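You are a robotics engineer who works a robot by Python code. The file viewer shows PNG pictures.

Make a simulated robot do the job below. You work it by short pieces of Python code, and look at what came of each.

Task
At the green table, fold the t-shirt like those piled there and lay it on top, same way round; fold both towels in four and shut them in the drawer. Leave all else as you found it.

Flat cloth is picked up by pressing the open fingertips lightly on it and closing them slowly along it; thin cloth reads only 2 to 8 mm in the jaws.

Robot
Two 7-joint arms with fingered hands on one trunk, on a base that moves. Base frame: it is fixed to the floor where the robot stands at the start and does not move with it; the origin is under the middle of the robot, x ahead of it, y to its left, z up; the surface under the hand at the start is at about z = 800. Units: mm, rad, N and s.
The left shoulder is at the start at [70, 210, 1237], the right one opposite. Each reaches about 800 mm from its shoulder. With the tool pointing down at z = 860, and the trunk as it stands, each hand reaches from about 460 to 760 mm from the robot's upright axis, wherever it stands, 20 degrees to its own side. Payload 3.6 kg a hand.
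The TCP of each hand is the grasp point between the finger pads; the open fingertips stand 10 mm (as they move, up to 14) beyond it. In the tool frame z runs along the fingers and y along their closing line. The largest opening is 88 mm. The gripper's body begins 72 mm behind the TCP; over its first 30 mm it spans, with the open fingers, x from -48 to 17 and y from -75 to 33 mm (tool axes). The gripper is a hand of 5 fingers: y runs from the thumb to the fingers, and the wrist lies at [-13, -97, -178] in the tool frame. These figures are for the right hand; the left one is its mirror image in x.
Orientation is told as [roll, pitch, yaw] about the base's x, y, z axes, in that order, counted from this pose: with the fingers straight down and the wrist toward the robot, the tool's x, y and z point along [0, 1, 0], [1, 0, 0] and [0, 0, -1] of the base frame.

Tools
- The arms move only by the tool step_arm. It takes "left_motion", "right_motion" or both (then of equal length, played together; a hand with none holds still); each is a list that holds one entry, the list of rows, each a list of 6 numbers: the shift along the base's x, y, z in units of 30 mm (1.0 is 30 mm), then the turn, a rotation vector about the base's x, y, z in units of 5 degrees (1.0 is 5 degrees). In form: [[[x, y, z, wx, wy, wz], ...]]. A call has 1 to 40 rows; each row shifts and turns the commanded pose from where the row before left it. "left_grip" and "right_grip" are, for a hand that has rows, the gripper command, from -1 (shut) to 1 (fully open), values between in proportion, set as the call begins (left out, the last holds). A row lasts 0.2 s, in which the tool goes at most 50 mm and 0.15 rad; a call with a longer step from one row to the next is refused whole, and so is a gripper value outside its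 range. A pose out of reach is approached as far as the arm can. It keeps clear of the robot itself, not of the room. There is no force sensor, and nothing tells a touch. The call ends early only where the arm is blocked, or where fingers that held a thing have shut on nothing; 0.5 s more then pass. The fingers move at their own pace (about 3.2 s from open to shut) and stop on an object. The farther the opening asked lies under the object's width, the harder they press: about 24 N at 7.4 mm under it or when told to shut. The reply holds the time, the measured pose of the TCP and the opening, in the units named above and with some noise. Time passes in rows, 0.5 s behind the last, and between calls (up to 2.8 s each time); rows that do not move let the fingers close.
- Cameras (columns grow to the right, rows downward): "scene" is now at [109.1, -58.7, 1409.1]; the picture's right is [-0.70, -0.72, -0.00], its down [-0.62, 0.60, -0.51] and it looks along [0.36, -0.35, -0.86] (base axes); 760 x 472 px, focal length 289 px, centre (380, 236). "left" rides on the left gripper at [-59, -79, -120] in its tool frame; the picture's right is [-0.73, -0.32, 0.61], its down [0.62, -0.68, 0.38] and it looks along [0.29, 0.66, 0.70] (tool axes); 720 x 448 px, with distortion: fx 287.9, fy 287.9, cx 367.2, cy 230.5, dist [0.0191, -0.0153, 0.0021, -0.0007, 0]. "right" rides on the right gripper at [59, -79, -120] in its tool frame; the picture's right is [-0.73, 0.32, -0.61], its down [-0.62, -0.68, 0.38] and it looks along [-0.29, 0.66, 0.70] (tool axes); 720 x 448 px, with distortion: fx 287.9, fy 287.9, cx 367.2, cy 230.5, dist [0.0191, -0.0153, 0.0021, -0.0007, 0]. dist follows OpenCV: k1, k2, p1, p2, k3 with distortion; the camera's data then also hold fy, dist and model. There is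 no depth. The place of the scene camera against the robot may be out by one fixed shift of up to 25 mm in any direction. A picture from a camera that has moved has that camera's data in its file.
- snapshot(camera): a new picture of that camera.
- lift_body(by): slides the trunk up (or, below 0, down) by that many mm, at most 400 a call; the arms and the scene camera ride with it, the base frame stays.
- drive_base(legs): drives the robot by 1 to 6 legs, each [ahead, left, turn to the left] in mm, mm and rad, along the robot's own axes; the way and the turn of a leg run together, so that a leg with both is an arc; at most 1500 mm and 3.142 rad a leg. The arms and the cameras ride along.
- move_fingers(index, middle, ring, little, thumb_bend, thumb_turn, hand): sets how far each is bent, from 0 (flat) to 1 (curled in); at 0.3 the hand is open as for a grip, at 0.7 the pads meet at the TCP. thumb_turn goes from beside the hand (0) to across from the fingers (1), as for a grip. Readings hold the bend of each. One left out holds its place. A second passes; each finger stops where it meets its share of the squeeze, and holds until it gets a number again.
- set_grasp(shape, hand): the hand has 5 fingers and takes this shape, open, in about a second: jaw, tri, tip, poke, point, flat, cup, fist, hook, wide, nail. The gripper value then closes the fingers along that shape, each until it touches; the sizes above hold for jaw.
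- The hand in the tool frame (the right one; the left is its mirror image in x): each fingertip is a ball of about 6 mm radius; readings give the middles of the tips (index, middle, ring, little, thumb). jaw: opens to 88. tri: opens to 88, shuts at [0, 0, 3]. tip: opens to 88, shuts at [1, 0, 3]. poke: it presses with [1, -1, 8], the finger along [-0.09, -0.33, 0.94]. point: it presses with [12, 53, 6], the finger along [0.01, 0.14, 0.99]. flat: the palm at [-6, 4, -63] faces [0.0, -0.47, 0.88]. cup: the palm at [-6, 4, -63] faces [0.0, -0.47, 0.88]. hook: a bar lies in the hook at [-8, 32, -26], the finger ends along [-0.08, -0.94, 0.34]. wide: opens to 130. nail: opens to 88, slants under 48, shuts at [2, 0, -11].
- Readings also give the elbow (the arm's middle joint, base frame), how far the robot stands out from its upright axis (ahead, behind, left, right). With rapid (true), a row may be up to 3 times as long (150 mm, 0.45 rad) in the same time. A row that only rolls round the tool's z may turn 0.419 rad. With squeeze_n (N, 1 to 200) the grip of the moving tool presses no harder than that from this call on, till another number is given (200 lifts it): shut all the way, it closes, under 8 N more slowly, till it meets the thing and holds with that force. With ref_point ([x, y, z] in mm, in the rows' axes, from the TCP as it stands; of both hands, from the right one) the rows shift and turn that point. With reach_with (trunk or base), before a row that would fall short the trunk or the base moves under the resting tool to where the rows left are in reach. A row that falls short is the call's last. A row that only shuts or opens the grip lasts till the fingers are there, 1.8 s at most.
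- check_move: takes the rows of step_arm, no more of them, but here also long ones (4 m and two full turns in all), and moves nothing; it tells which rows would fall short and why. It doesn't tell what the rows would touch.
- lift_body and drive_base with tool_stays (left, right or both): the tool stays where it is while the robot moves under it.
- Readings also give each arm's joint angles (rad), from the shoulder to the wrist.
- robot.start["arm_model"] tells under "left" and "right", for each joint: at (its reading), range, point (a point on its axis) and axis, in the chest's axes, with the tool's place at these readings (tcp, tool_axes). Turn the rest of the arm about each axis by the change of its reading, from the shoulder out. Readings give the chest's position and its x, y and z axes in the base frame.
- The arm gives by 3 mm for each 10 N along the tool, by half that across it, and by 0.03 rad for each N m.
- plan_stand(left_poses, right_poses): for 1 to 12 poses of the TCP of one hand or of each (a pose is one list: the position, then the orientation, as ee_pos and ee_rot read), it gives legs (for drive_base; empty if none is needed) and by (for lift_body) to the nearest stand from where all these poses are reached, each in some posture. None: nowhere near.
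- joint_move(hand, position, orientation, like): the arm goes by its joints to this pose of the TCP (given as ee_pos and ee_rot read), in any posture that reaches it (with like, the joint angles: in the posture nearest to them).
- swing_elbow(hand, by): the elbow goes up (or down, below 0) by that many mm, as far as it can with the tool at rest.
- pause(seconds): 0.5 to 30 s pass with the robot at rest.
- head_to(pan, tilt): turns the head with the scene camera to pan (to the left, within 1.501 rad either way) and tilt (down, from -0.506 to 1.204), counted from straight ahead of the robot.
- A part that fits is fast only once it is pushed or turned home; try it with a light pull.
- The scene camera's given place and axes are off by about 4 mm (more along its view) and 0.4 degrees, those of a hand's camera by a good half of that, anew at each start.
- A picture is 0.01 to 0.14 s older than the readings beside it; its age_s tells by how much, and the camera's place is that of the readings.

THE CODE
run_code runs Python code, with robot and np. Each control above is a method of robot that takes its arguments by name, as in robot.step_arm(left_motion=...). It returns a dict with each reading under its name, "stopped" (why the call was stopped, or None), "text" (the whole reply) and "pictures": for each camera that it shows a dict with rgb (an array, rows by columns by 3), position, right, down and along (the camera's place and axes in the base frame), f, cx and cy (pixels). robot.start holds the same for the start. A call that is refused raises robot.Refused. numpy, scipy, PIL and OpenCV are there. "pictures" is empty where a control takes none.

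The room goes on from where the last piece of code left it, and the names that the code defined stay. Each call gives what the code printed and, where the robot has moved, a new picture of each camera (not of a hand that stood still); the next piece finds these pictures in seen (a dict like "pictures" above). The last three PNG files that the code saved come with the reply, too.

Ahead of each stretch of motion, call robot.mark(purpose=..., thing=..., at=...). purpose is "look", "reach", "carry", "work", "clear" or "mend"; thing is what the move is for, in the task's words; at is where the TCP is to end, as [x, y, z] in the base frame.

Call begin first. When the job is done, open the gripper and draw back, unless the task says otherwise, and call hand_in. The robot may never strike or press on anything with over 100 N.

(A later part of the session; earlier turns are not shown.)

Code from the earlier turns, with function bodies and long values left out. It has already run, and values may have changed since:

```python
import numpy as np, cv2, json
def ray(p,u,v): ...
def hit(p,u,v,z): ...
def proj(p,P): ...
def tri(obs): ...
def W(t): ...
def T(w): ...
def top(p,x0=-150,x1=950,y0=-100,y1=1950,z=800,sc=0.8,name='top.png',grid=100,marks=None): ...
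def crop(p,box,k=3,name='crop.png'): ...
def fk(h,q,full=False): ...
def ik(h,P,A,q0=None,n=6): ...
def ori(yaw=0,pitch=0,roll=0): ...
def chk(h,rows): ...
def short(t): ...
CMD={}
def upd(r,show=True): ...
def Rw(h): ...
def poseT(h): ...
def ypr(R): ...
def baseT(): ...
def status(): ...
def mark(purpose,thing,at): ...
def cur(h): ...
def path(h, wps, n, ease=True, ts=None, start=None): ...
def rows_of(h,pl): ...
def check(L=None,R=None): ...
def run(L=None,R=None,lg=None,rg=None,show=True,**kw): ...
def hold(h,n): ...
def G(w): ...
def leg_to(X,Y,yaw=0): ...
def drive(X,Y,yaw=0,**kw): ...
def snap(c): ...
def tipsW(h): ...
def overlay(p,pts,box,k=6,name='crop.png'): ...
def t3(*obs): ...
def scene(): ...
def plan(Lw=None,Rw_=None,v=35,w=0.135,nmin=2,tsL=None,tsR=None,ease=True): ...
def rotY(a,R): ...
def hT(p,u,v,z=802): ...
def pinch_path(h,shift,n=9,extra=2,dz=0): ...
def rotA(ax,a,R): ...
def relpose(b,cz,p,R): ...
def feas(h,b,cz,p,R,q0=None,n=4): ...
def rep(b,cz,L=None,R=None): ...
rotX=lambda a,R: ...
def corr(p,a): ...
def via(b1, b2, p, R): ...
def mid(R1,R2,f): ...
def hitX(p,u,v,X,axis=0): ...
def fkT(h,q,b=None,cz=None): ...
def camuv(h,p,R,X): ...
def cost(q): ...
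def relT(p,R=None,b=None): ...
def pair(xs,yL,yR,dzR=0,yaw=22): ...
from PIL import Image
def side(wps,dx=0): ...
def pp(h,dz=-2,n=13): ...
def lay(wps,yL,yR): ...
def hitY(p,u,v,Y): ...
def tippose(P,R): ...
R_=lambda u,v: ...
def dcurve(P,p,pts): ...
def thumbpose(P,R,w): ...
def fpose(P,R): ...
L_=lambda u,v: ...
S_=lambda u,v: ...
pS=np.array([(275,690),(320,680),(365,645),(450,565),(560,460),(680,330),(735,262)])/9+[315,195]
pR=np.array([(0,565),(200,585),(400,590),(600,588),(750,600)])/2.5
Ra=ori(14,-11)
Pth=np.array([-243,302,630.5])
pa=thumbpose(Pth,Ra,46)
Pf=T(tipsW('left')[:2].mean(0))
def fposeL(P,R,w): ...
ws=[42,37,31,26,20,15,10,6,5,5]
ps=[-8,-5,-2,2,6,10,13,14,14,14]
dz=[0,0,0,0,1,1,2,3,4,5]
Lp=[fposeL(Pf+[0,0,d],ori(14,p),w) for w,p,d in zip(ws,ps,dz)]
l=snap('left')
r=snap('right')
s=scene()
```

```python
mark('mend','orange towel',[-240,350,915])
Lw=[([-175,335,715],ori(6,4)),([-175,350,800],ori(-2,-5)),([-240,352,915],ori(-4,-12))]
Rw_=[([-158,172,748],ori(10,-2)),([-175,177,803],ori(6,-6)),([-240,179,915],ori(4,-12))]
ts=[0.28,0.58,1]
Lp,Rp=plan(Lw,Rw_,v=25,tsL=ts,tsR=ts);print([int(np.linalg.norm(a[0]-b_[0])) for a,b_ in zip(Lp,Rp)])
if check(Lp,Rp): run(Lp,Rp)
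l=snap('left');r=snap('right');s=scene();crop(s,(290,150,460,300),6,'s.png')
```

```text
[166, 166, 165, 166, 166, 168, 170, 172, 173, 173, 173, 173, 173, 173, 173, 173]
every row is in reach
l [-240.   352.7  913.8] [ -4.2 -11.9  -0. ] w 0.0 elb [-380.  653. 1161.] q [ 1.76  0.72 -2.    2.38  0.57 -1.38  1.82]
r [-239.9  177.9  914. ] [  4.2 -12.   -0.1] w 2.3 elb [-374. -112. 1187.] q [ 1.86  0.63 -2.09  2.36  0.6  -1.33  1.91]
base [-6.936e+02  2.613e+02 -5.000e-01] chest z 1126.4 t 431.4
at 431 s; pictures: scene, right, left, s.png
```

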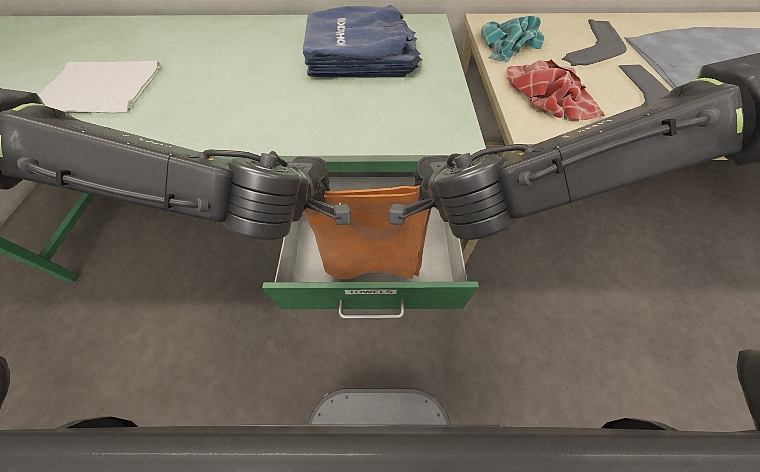

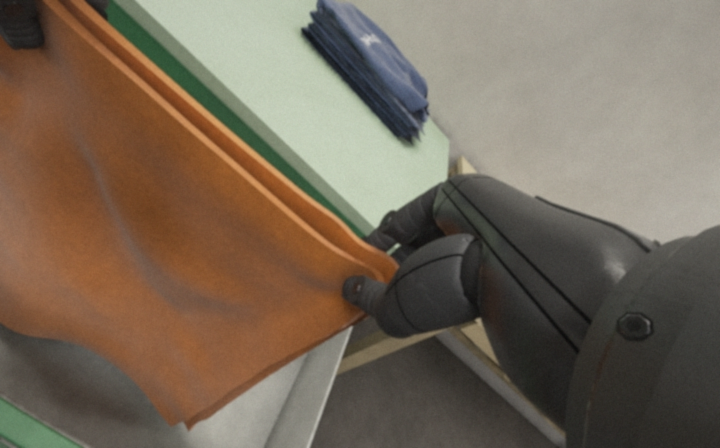

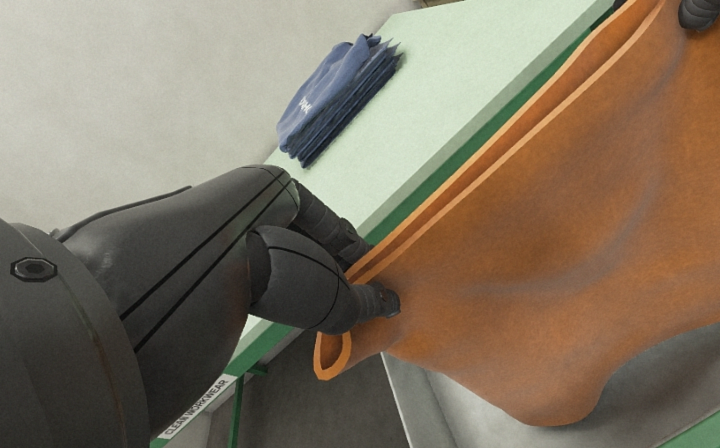

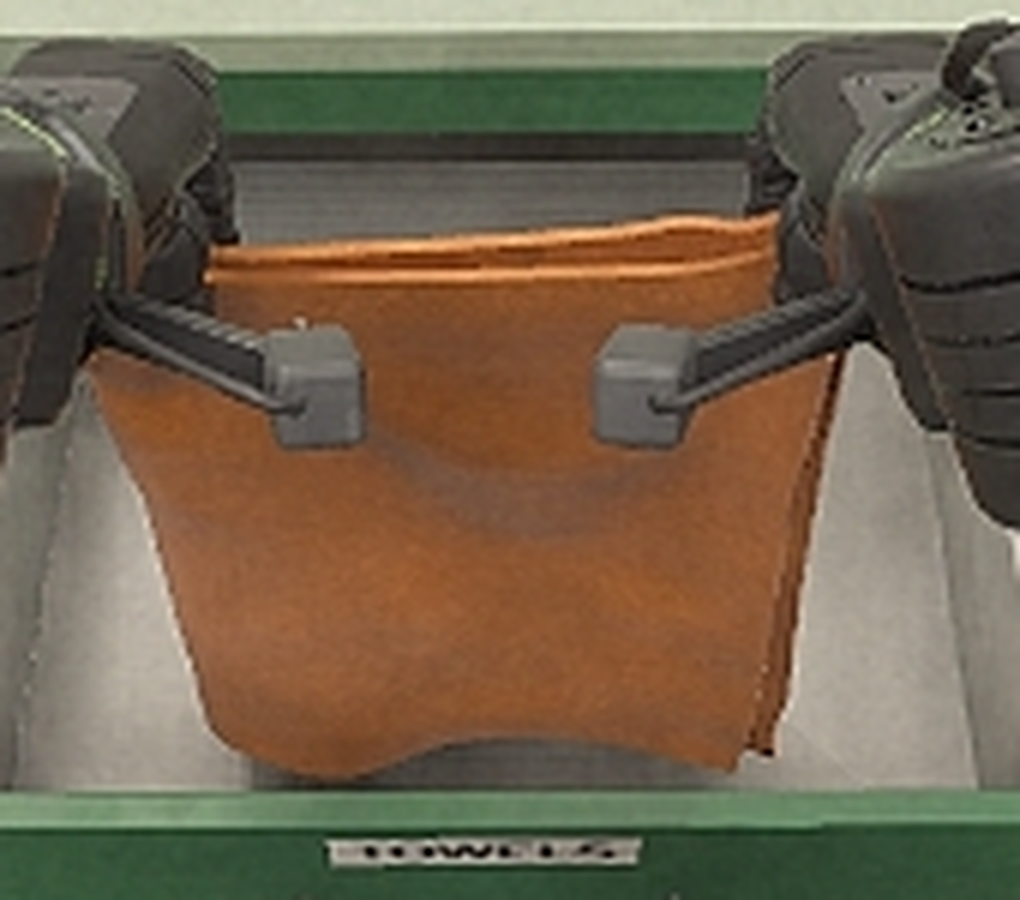

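```python
S_=lambda u,v:(s,290+u/6,150+v/6)
print('L2');t3(S_(735,771),(r,172,427));print('L1');t3(S_(773,755),(r,188,430))
print('bulge');t3(S_(330,778),(l,577,424),(r,15,335));print('left');t3(S_(212,725),(l,515,417));print('mid');t3(S_(520,737),(l,690,327),(r,85,345))
crop(l,(300,300,720,448),3.5,'l.png')
```

```text
L2
[-265.3  169.1  626.9] [0.6 0.6]
L1
[-263.   154.9  636.9] [1.5 1.5]
bulge
[-262.9  341.9  607.3] [4.2 7.4 6.9]
left
[-237.3  395.5  618.5] [2.3 2.3]
mid
[-295.   255.2  769.6] [19.4 13.8 13.9]
at 431 s; pictures: l.png
```

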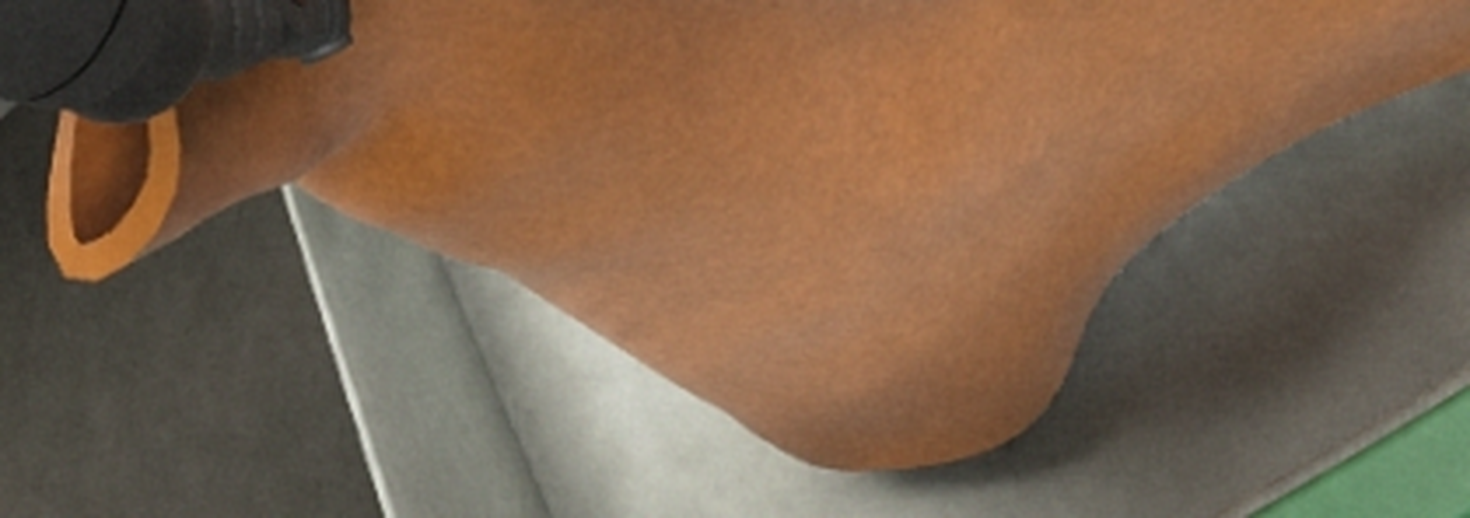

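```python
def lay(wps,yL,yR,yw=4):
    return [([x,yL,z],ori(-yw,p)) for x,z,p in wps],[([x,yR,z],ori(yw,p)) for x,z,p in wps]
mark('work','orange towel',[-60,179,768])
Lw,Rw_=lay([(-207,897,-12),(-168,860,-12),(-112,806,-14),(-60,768,-16)],352,179)
Lp,Rp=plan(Lw,Rw_,v=20)
if check(Lp,Rp): run(Lp,Rp)
l=snap('left');r=snap('right');s=scene();crop(s,(290,150,460,300),6,'s.png');top(s,-300,-20,100,440,z=626,sc=3,grid=50);
```

```text
every row is in reach
l [-60.7 352.5 767.1] [ -4.1 -15.7   0.2] w 0.0 elb [-342.  579. 1072.] q [ 1.43  0.45 -2.06  1.48  0.31 -0.83  1.78]
r [-60.7 177.8 767.1] [  4.1 -15.9  -0.2] w 2.3 elb [-338.  -42. 1084.] q [ 1.48  0.38 -2.15  1.45  0.33 -0.82  1.87]
base [-6.936e+02  2.613e+02 -5.000e-01] chest z 1126.1 t 435.0
at 435 s; pictures: scene, right, left, s.png, top.png
```

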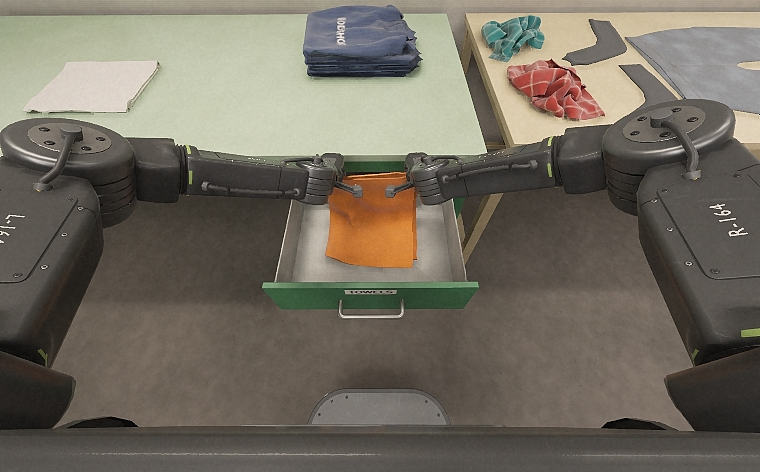

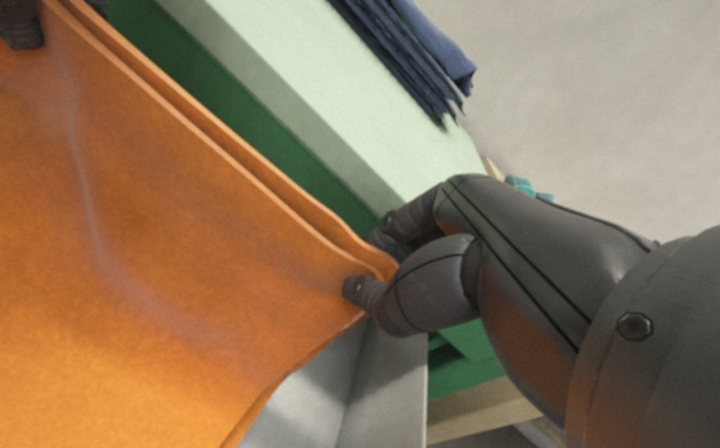

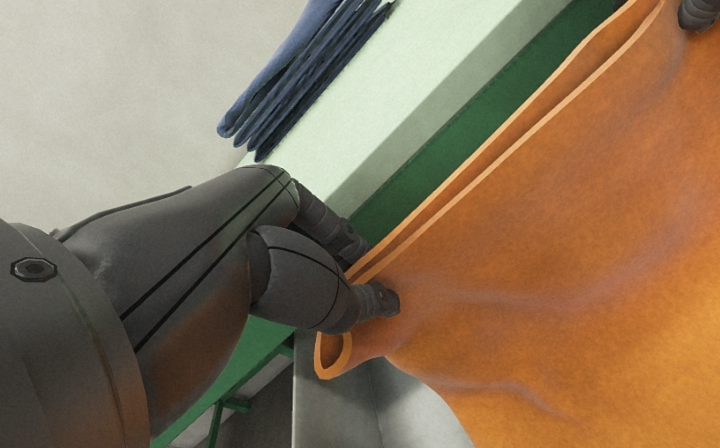

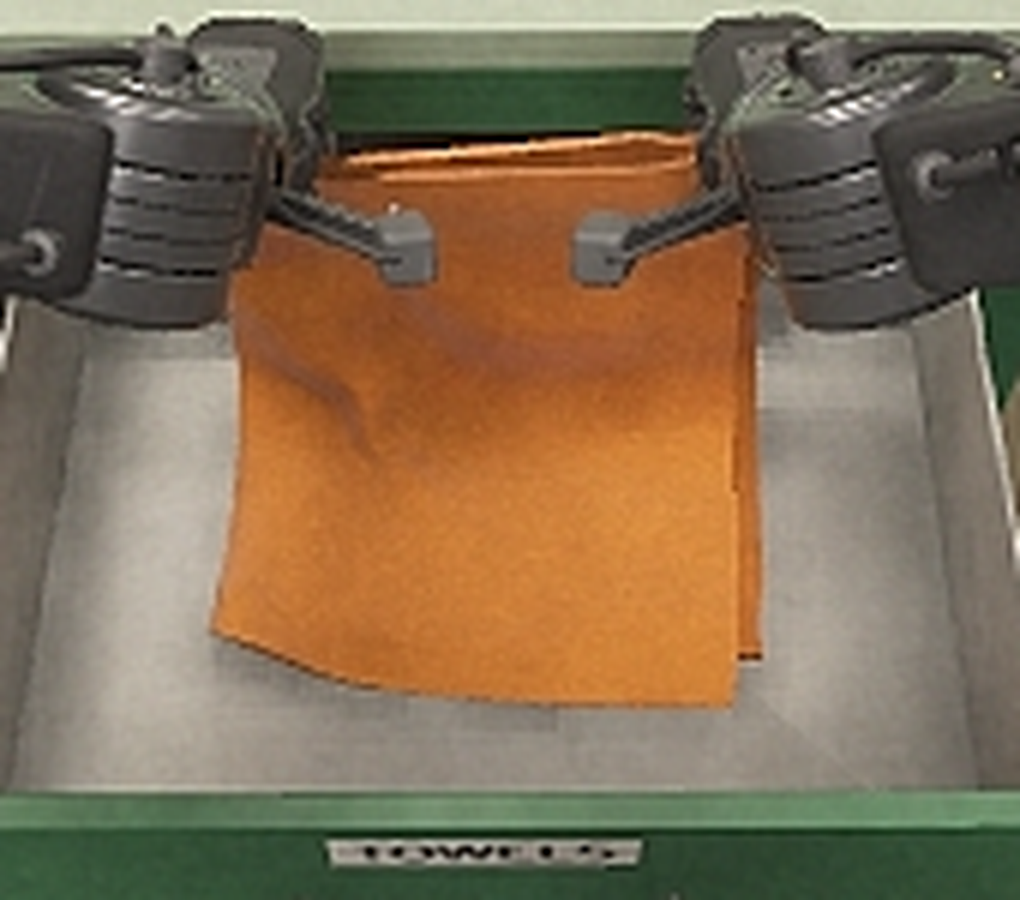

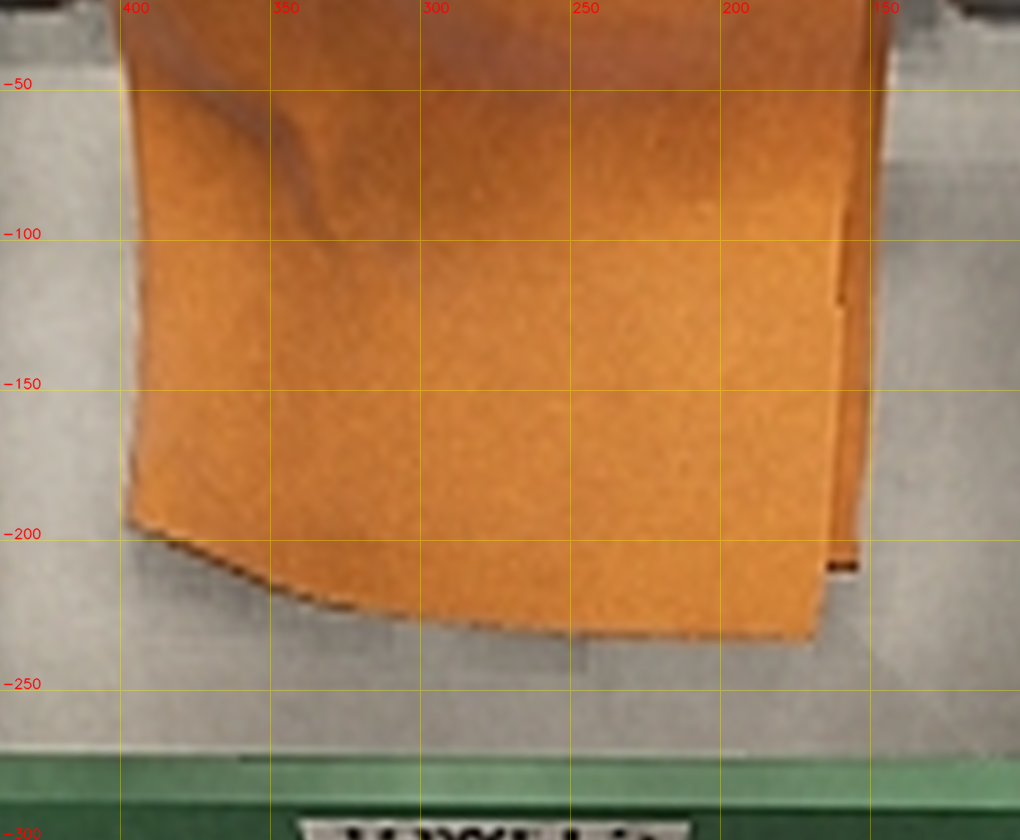

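```python
mark('work','orange towel',[-190,178,652])
Lw=[([-82,351,750],ori(-4,-16)),([-130,349,724],ori(-3,-15)),([-168,347,686],ori(-2,-13)),([-184,346,654],ori(-2,-12))]
Rw_=[([-83,179,749],ori(4,-16)),([-134,178,723],ori(3,-15)),([-173,177,684],ori(2,-13)),([-190,177,652],ori(2,-12))]
Lp,Rp=plan(Lw,Rw_,v=18)
if check(Lp,Rp): run(Lp,Rp)
l=snap('left');r=snap('right');s=scene();crop(s,(290,180,460,300),6,'s.png')
a=top(l,-300,-20,100,440,z=630,sc=2.5,grid=50,name=None);b_=top(r,-300,-20,100,440,z=630,sc=2.5,grid=50,name=None);Image.fromarray(np.hstack([a,b_])).save('top.png')
```

```text
every row is in reach
l [-184.   346.7  653.3] [ -1.9 -12.3  -0. ] w 0.0 elb [-368.  580.  999.] q [ 1.16  0.45 -2.13  1.61  0.02 -1.06  2.04]
r [-190.   176.2  651.4] [  1.9 -12.2   0.1] w 2.3 elb [-370.  -57.  998.] q [ 1.16  0.43 -2.14  1.62  0.02 -1.07  2.05]
base [-6.936e+02  2.613e+02 -5.000e-01] chest z 1126.6 t 438.2
at 438 s; pictures: scene, right, left, s.png, top.png
```

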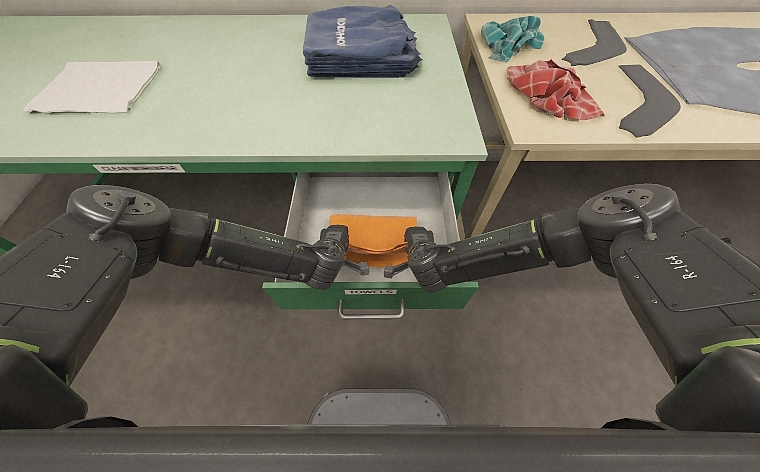

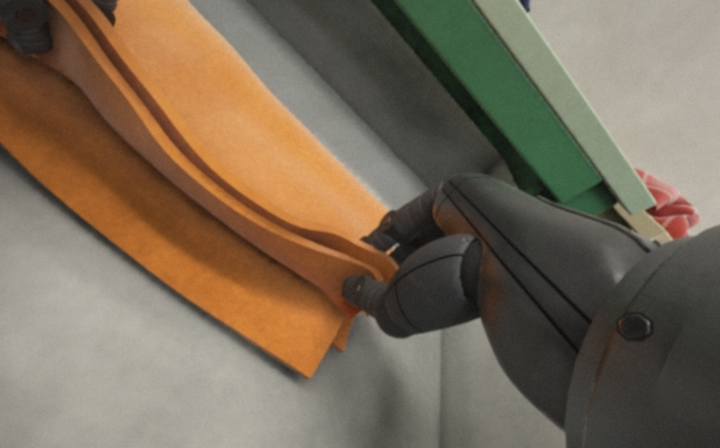

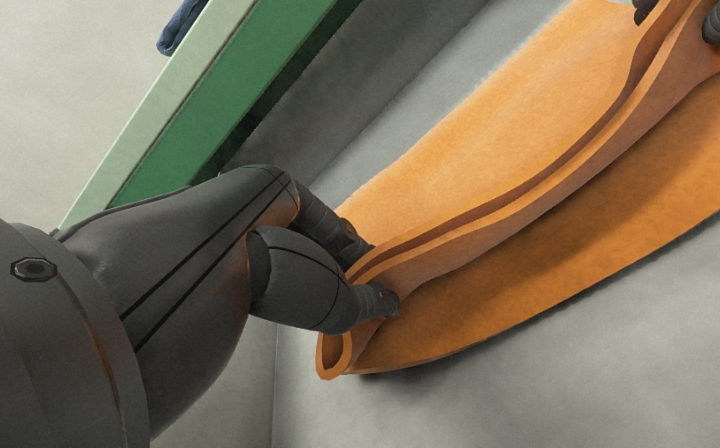

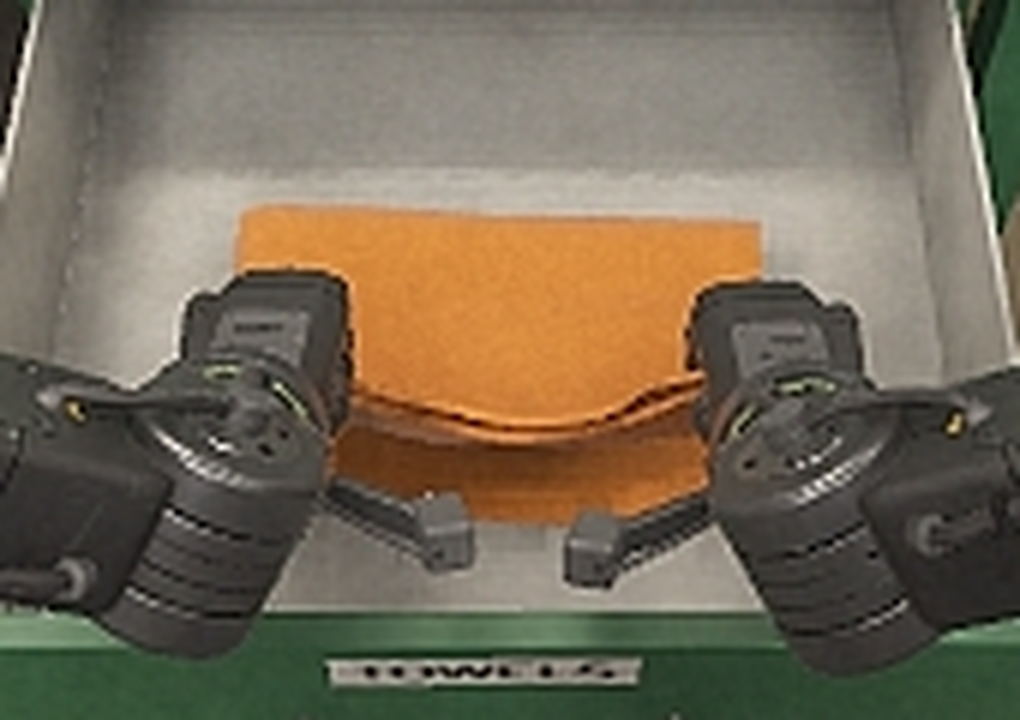

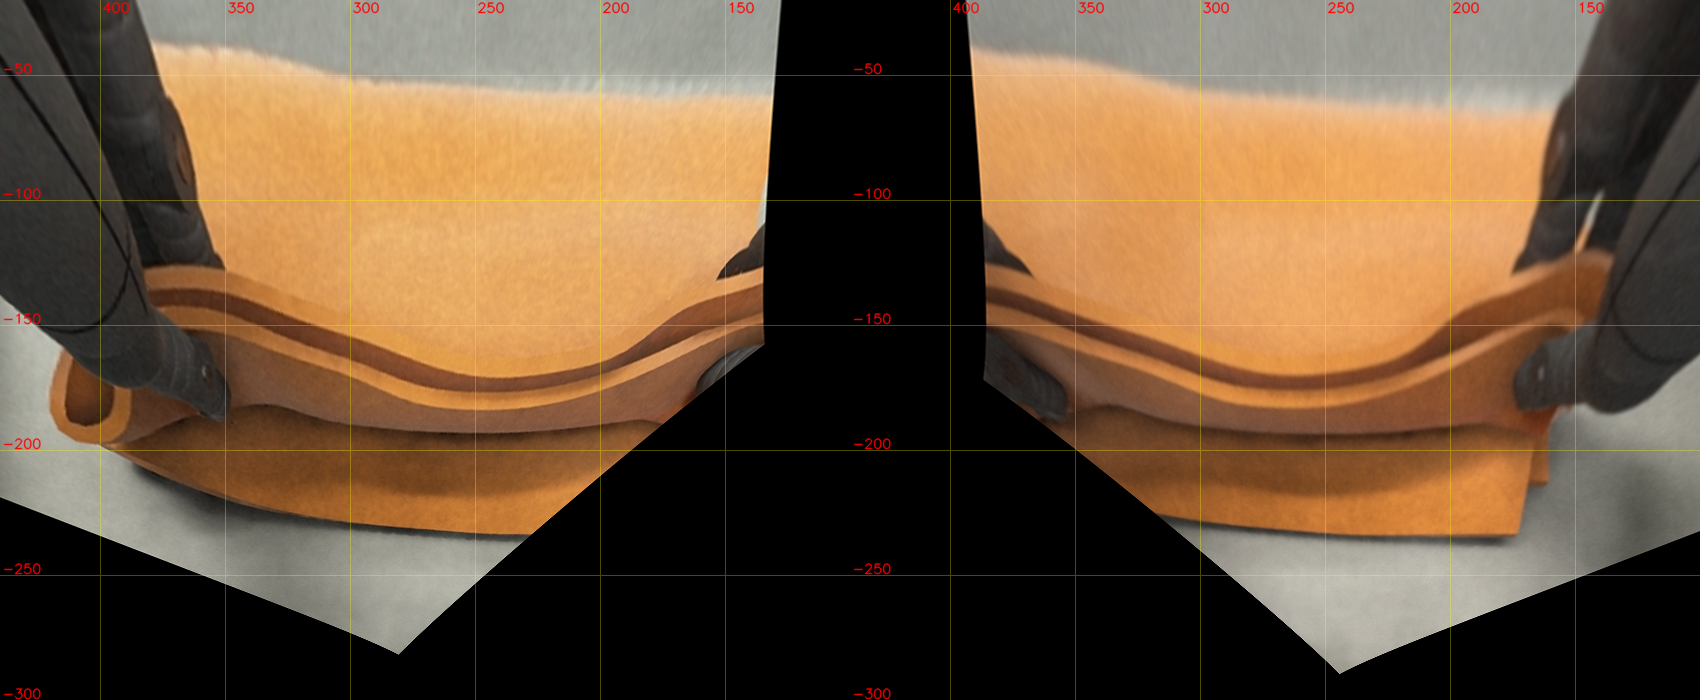

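```python
mark('clear','orange towel',[-200,150,790])
pl,Rl=cur('left');pr,Rr=cur('right')
dx=[-1,-2,-3,-4,-5,-6,-6,-6,-6,-6,-6,-6,-6];dz=[0,0,1,1,2,2,2,3,3,3,4,6,10]
Lp=[(pl+[x,0,z],Rl) for x,z in zip(dx,dz)];Rp=[(pr+[x,0,z],Rr) for x,z in zip(dx,dz)]
Lp+=path('left',[(pl+[-6,3,50],None),([-200,385,800],ori(-15,-5))],7,ease=False,start=Lp[-1]);Rp+=path('right',[(pr+[-6,-3,50],None),([-205,140,800],ori(5,-5))],7,ease=False,start=Rp[-1])
if check(Lp,Rp): run(Lp,Rp,G(74),G(74))
l=snap('left');r=snap('right');s=scene();crop(s,(315,195,435,290),9,'s.png');top(s,-300,-20,100,440,z=634,sc=3,grid=50);
```

```text
every row is in reach
l [-200.5  385.1  799. ] [-14.8  -5.   -0.3] w 72.9 elb [-386.  664. 1122.] q [ 1.62  0.76 -2.19  2.06  0.42 -0.88  1.64]
r [-205.9  139.7  799.3] [ 5.1 -5.   0.1] w 74.1 elb [-382. -133. 1108.] q [ 1.55  0.71 -2.11  2.08  0.44 -1.08  1.74]
base [-6.936e+02  2.613e+02 -5.000e-01] chest z 1127.3 t 443.3
at 443 s; pictures: scene, right, left, s.png, top.png
```

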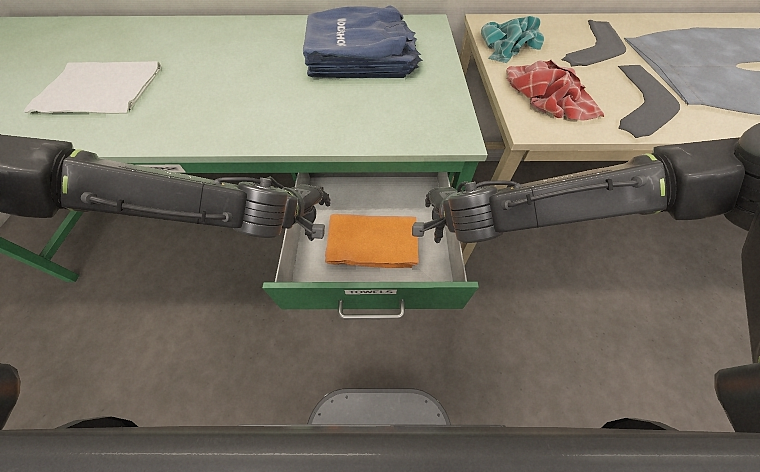

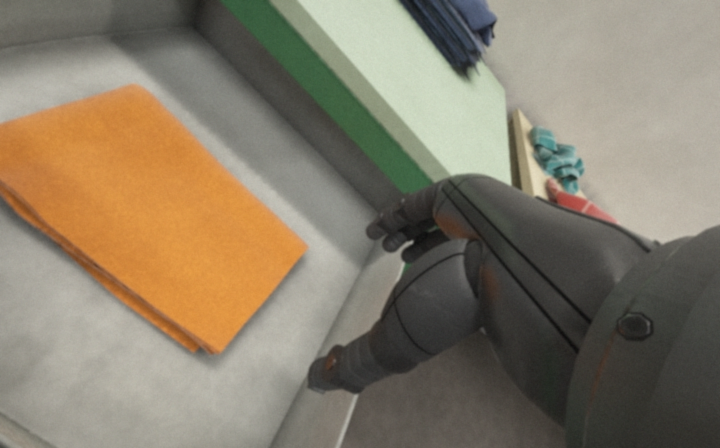

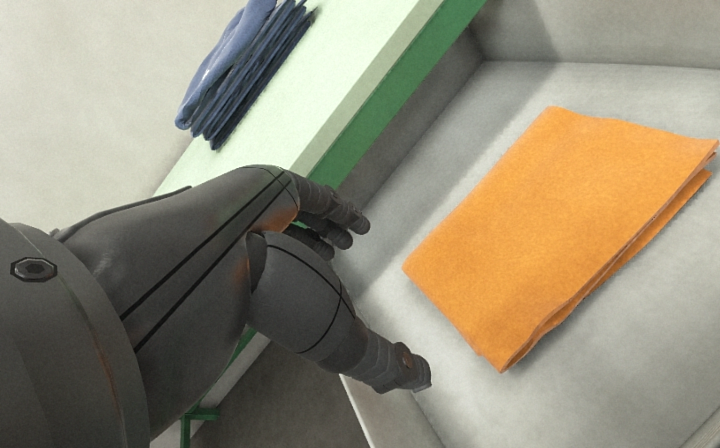

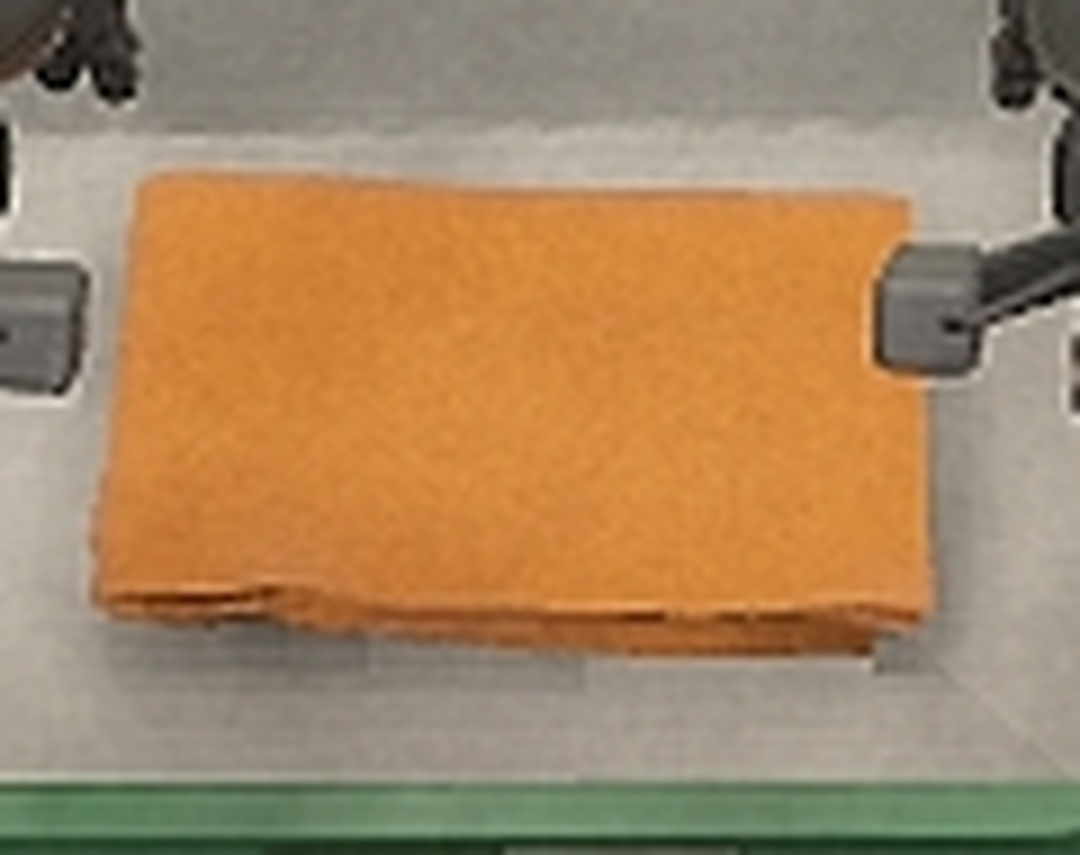

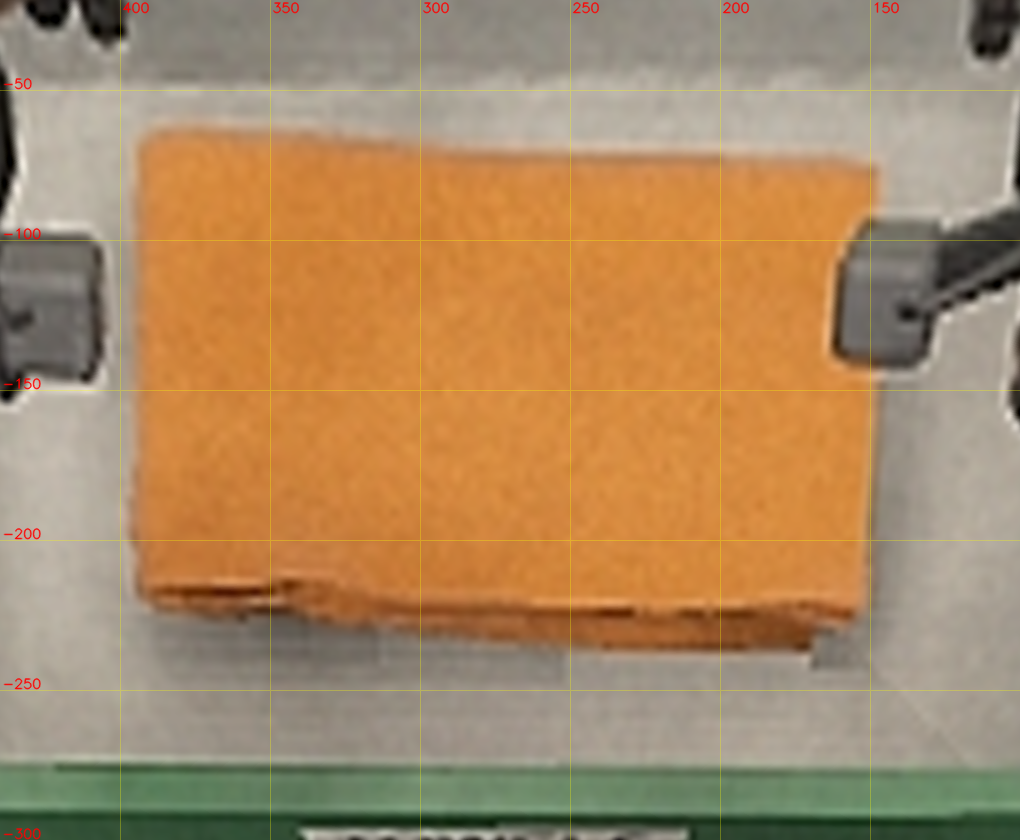

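```python
s=scene();top(s,100,500,880,1330,z=808,sc=2,grid=50)
lo=np.array(robot.start['arm_model']['left']['range'])
for b in [(-110,800,0),(-110,860,0),(-130,740,15),(-150,760,25),(-120,700,25)]:
    for yw in (90,75):
        print(b,yw);rep(b,1246,L=([205,978,815],ori(yw,-4)),R=([402,978,815],ori(90,-4)))
print(robot.plan_stand.__doc__)
```

```text
(-110, 800, 0) 90
l [205 978 815] err 84 d 426 elbz 1206 [ 1.51  0.28 -2.43  1.76  1.45 -1.4   2.99]
r [402 978 815] err 0 d 594 elbz 1089 [ 0.97 -0.25 -1.27  0.5   1.57 -0.85 -1.15]
(-110, 800, 0) 75
l [205 978 815] err 69 d 390 elbz 1207 [ 1.52  0.32 -2.45  1.92  1.19 -1.4   2.99]
r [402 978 815] err 0 d 594 elbz 1089 [ 0.97 -0.25 -1.27  0.5   1.57 -0.85 -1.15]
(-110, 860, 0) 90
l [205 978 815] err 83 d 461 elbz 1226 [ 1.58 -0.1  -2.56  1.59  1.8  -1.3   2.99]
r [402 978 815] err 0 d 568 elbz 1072 [ 0.94  0.01 -1.32  0.86  1.56 -0.85 -1.03]
(-110, 860, 0) 75
l [205 978 815] err 73 d 429 elbz 1207 [ 1.52  0.03 -2.44  1.75  1.43 -1.4   2.99]
r [402 978 815] err 0 d 568 elbz 1072 [ 0.94  0.01 -1.32  0.86  1.56 -0.85 -1.03]
(-130, 740, 15) 90
l [205 978 815] err 39 d 408 elbz 966 [-0.24 -0.39 -0.19  1.84 -1.12 -1.4   1.37]
r [402 978 815] err 0 d 588 elbz 1085 [ 0.98 -0.05 -1.25  0.61  1.56 -0.77 -0.98]
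(-130, 740, 15) 75
l [205 978 815] err 0 d 394 elbz 966 [-0.24 -0.39 -0.23  1.91 -1.08 -1.4   1.12]
r [402 978 815] err 0 d 588 elbz 1085 [ 0.98 -0.05 -1.25  0.61  1.56 -0.77 -0.98]
(-150, 760, 25) 90
l [205 978 815] err 51 d 448 elbz 966 [-0.15 -0.39 -0.37  1.65 -1.12 -1.4   1.43]
r [402 978 815] err 0 d 558 elbz 1067 [ 0.89  0.3  -1.14  0.95  1.45 -0.78 -0.82]
(-150, 760, 25) 75
l [205 978 815] err 12 d 439 elbz 966 [-0.15 -0.39 -0.41  1.7  -1.08 -1.4   1.2 ]
r [402 978 815] err 0 d 558 elbz 1067 [ 0.89  0.3  -1.14  0.95  1.45 -0.78 -0.82]
(-120, 700, 25) 90
l [205 978 815] err 25 d 425 elbz 964 [-0.16 -0.39 -0.24  1.76 -1.1  -1.4   1.28]
r [402 978 815] err 0 d 569 elbz 1072 [ 0.93  0.15 -1.21  0.85  1.4  -0.73 -0.72]
(-120, 700, 25) 75
l [205 978 815] err 0 d 409 elbz 957 [-0.17 -0.32 -0.31  1.84 -0.99 -1.4   1.06]
r [402 978 815] err 0 d 569 elbz 1072 [ 0.93  0.15 -1.21  0.85  1.4  -0.73 -0.72]
None
at 443 s; pictures: top.png
```

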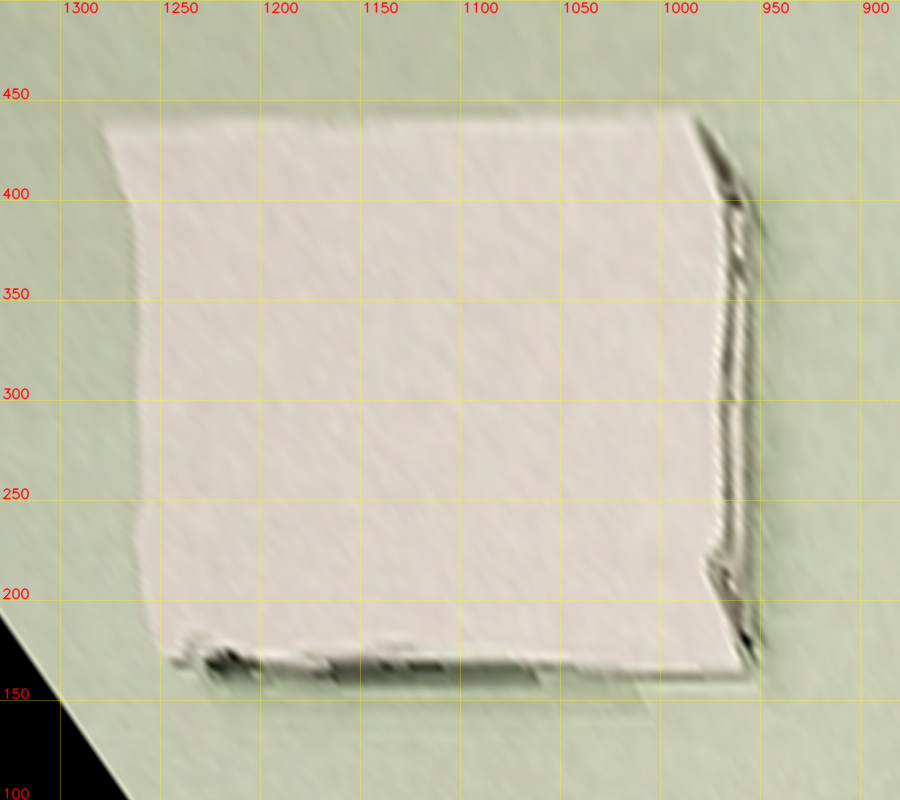

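```python
B=(-115,860,0)
rep(B,1246,R=([400,975,815],ori(75,-6)),L=([230,950,830],ori(35,-5)))
rep(B,1246,R=([400,975,815],ori(75,20)),L=([230,950,830],ori(35,15)))
mark('reach','white towel',[395,965,920])
upd(robot.lift_body(by=120),False);CMD.clear()
pL,RL=via(baseT(),B,[310,1090,960],ori(-10,0));pR,RR=via(baseT(),B,[395,955,920],ori(70,-6))
pL=pL+[0,0,0]
Lp,Rp=plan([(pL,RL)],[(pR,RR)],v=36);print(len(Lp),pL,pR);ok=check(Lp,Rp)
```

```text
l [230 950 830] err 0 d 351 elbz 955 [-0.37 -0.13 -0.54  2.09 -0.92 -1.4   0.98]
r [400 975 815] err 0 d 545 elbz 1063 [ 0.91  0.11 -1.37  1.06  1.34 -0.67 -0.58]
l [230 950 830] err 0 d 347 elbz 1175 [ 1.38  0.44 -2.2   2.11  0.77 -1.4   2.56]
r [400 975 815] err 0 d 584 elbz 1101 [ 1.04 -0.2  -1.42  0.67  1.18 -1.05 -0.46]
11 [-266.75690125  487.95197312  960.        ] [-182.83121568  352.28149253  920.        ]
every row is in reach
at 445 s; pictures: scene, right, left
```

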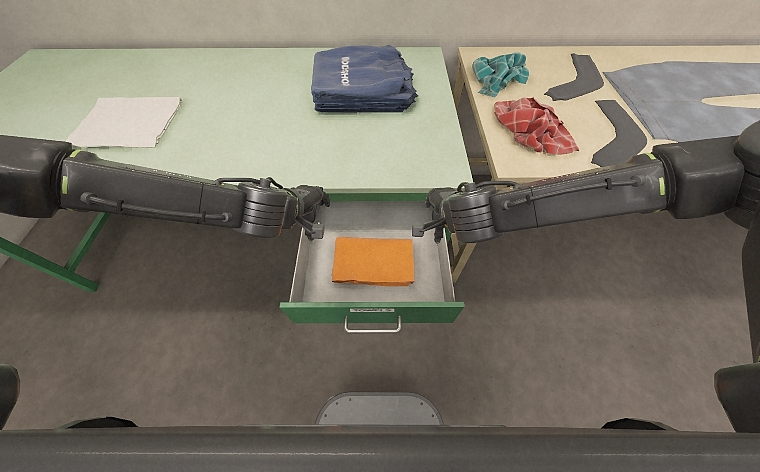

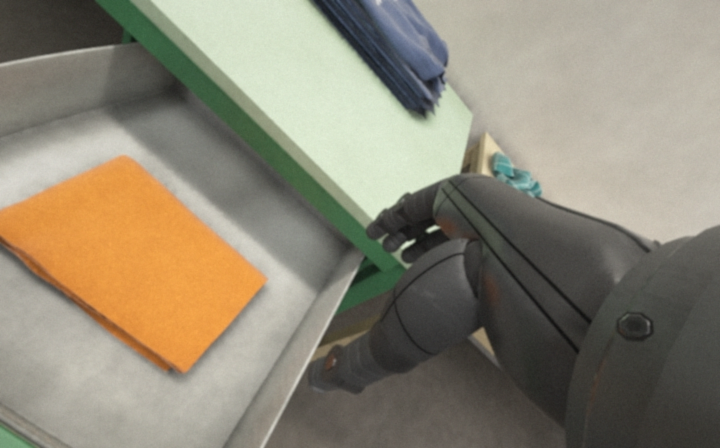

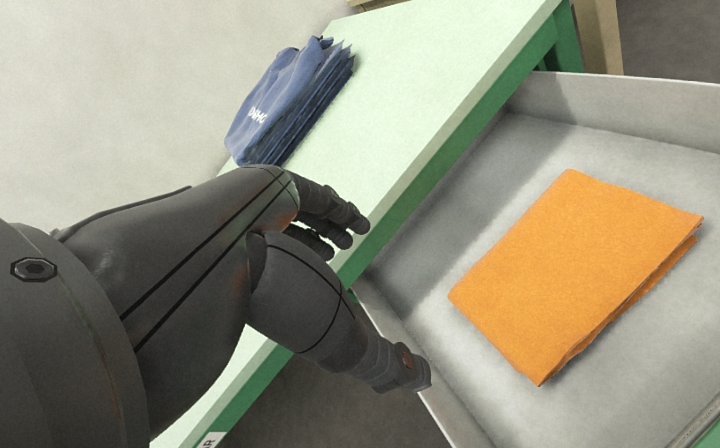

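```python
run(Lp,Rp,G(46),G(52),show=False)
drive(*B)
s=scene();l=snap('left');r=snap('right')
a=top(s,130,480,900,1100,z=808,sc=2.6,grid=50,name=None);b_=top(l,130,480,900,1100,z=808,sc=2.6,grid=50,name=None);c=top(r,130,480,900,1100,z=808,sc=2.6,grid=50,name=None)
Image.fromarray(np.hstack([b_,a,c])).save('top.png')
```

```text
l [ 306.3 1085.1  961.6] [-10.7  -0.1   0. ] w 45.6 elb [  73. 1349. 1249.] q [ 1.73  1.24 -2.17  2.34  0.61 -0.92  1.29]
r [390.9 949.5 921.7] [69.5 -6.  -0. ] w 51.9 elb [ 250.  663. 1298.] q [ 1.81  0.   -2.49  1.48  0.83  0.06  1.16]
base [-1.237e+02  8.510e+02 -2.000e-01] chest z 1246.5 t 452.5
at 453 s; pictures: scene, right, left, top.png
```

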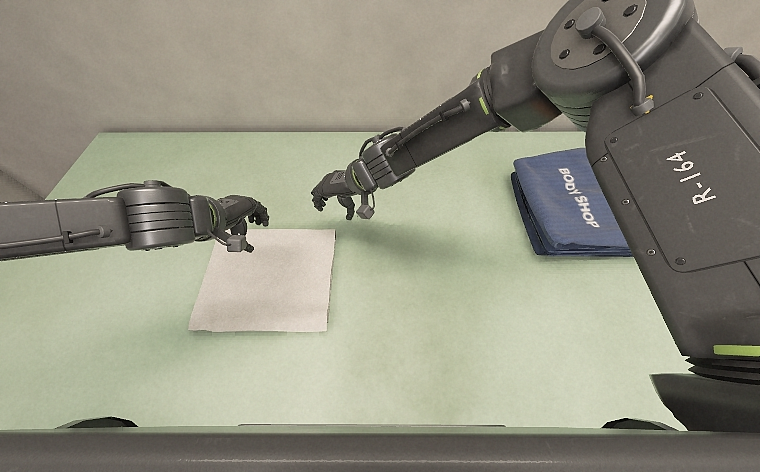

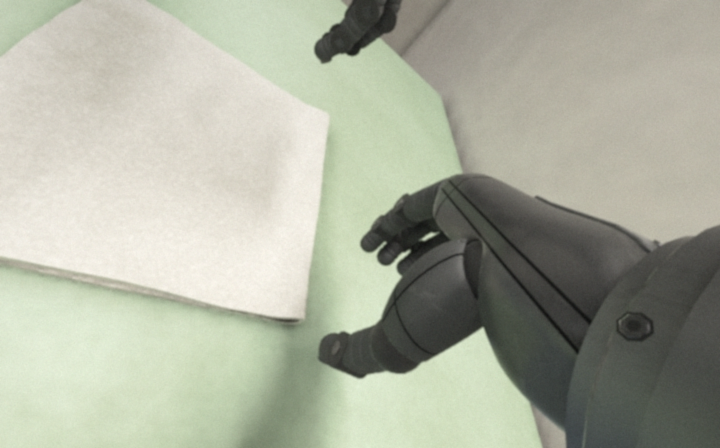

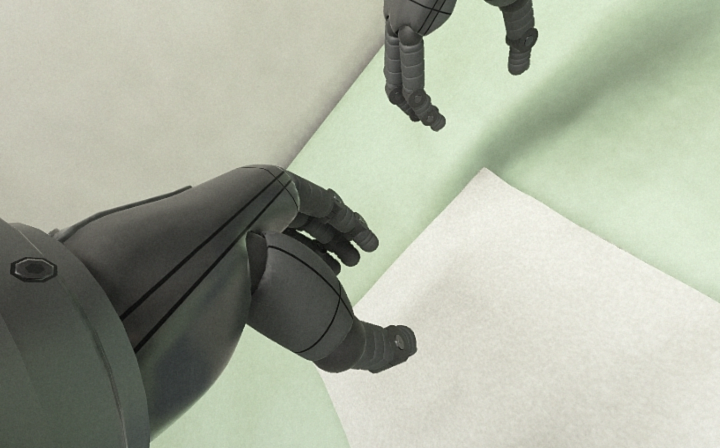

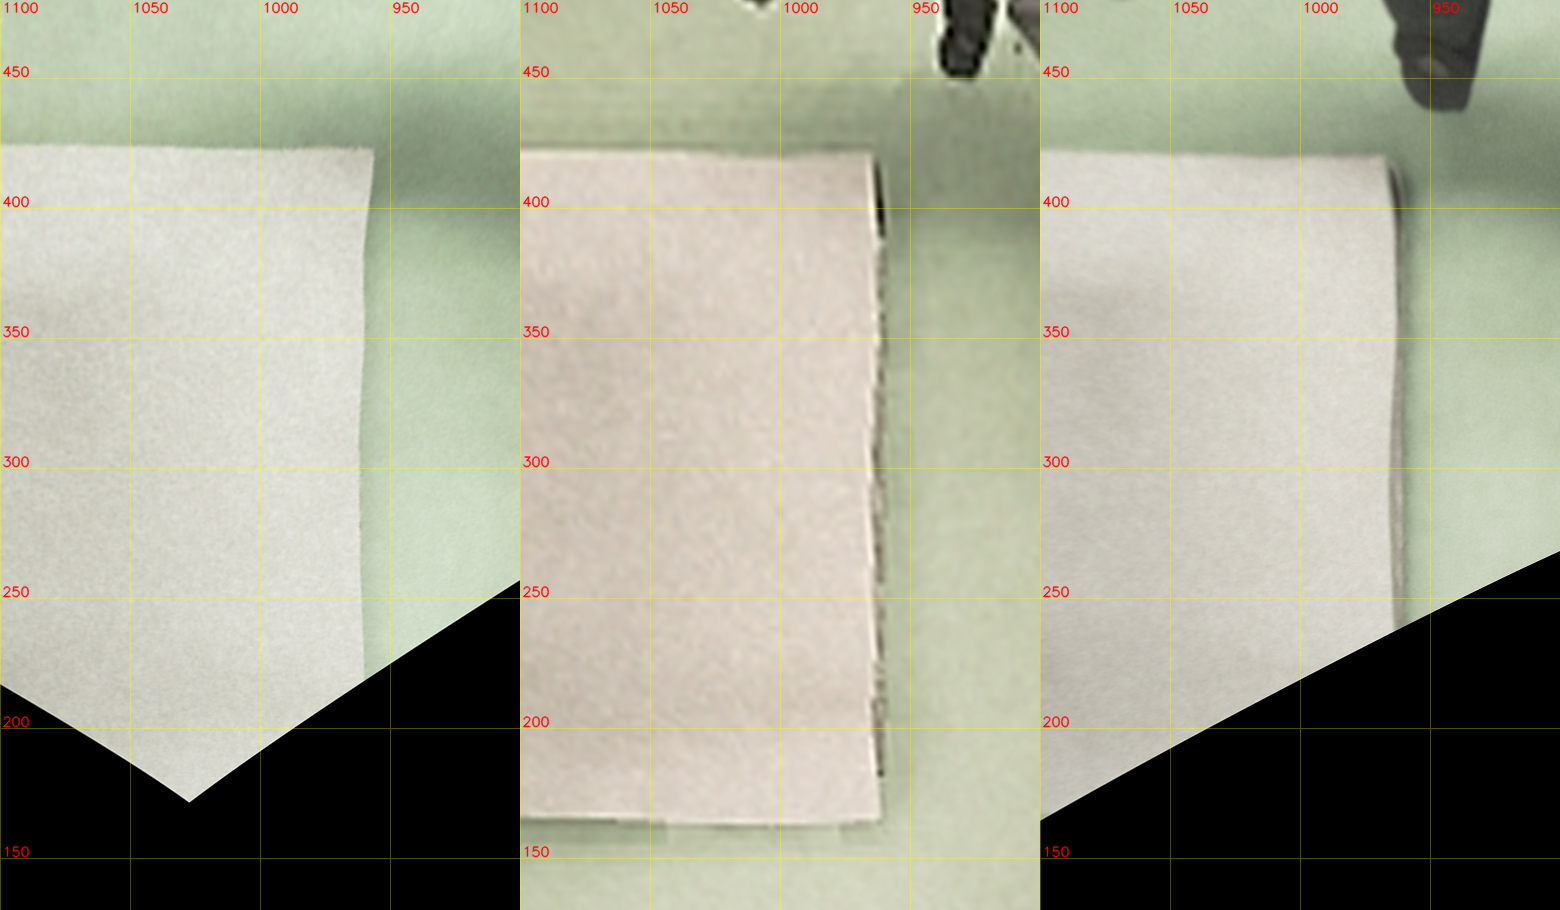

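```python
Ra=ori(82,-5)
Pth=np.array([392,950,805.5])
pa=thumbpose(Pth,Ra,46);print(pa[0])
mark('reach','white towel',pa[0])
Rp=plan(None,[(pa[0]+[0,-2,35],Ra),pa],v=24,tsR=[0.55,1],nmin=8)[1]
if check(None,Rp): run(None,Rp,rg=G(46))
print(T(tipsW('right')).round(1))
l=snap('left');r=snap('right');crop(r,(200,170,470,448),4,'r.png');crop(l,(400,40,640,240),5,'l.png')
```

```text
[396.0535942  978.84282145 811.05967851]
every row is in reach
l [ 306.6 1086.1  960.9] [-10.7  -0.1  -0.1] w 45.6 elb [  73. 1349. 1249.] q [ 1.73  1.24 -2.17  2.34  0.62 -0.92  1.29]
r [396.7 980.2 812.7] [82.1 -5.2 -0.1] w 46.0 elb [ 240.  709. 1177.] q [ 1.42 -0.15 -2.49  0.92  0.2   0.35  1.52]
base [-1.236e+02  8.511e+02 -2.000e-01] chest z 1246.0 t 454.7
[[ 396.7 1010.4  812.3]
 [ 410.  1007.8  812.8]
 [ 423.2 1006.7  815.1]
 [ 436.2 1005.5  825.6]
 [ 393.7  950.1  807.1]]
at 455 s; pictures: scene, right, r.png, l.png
```

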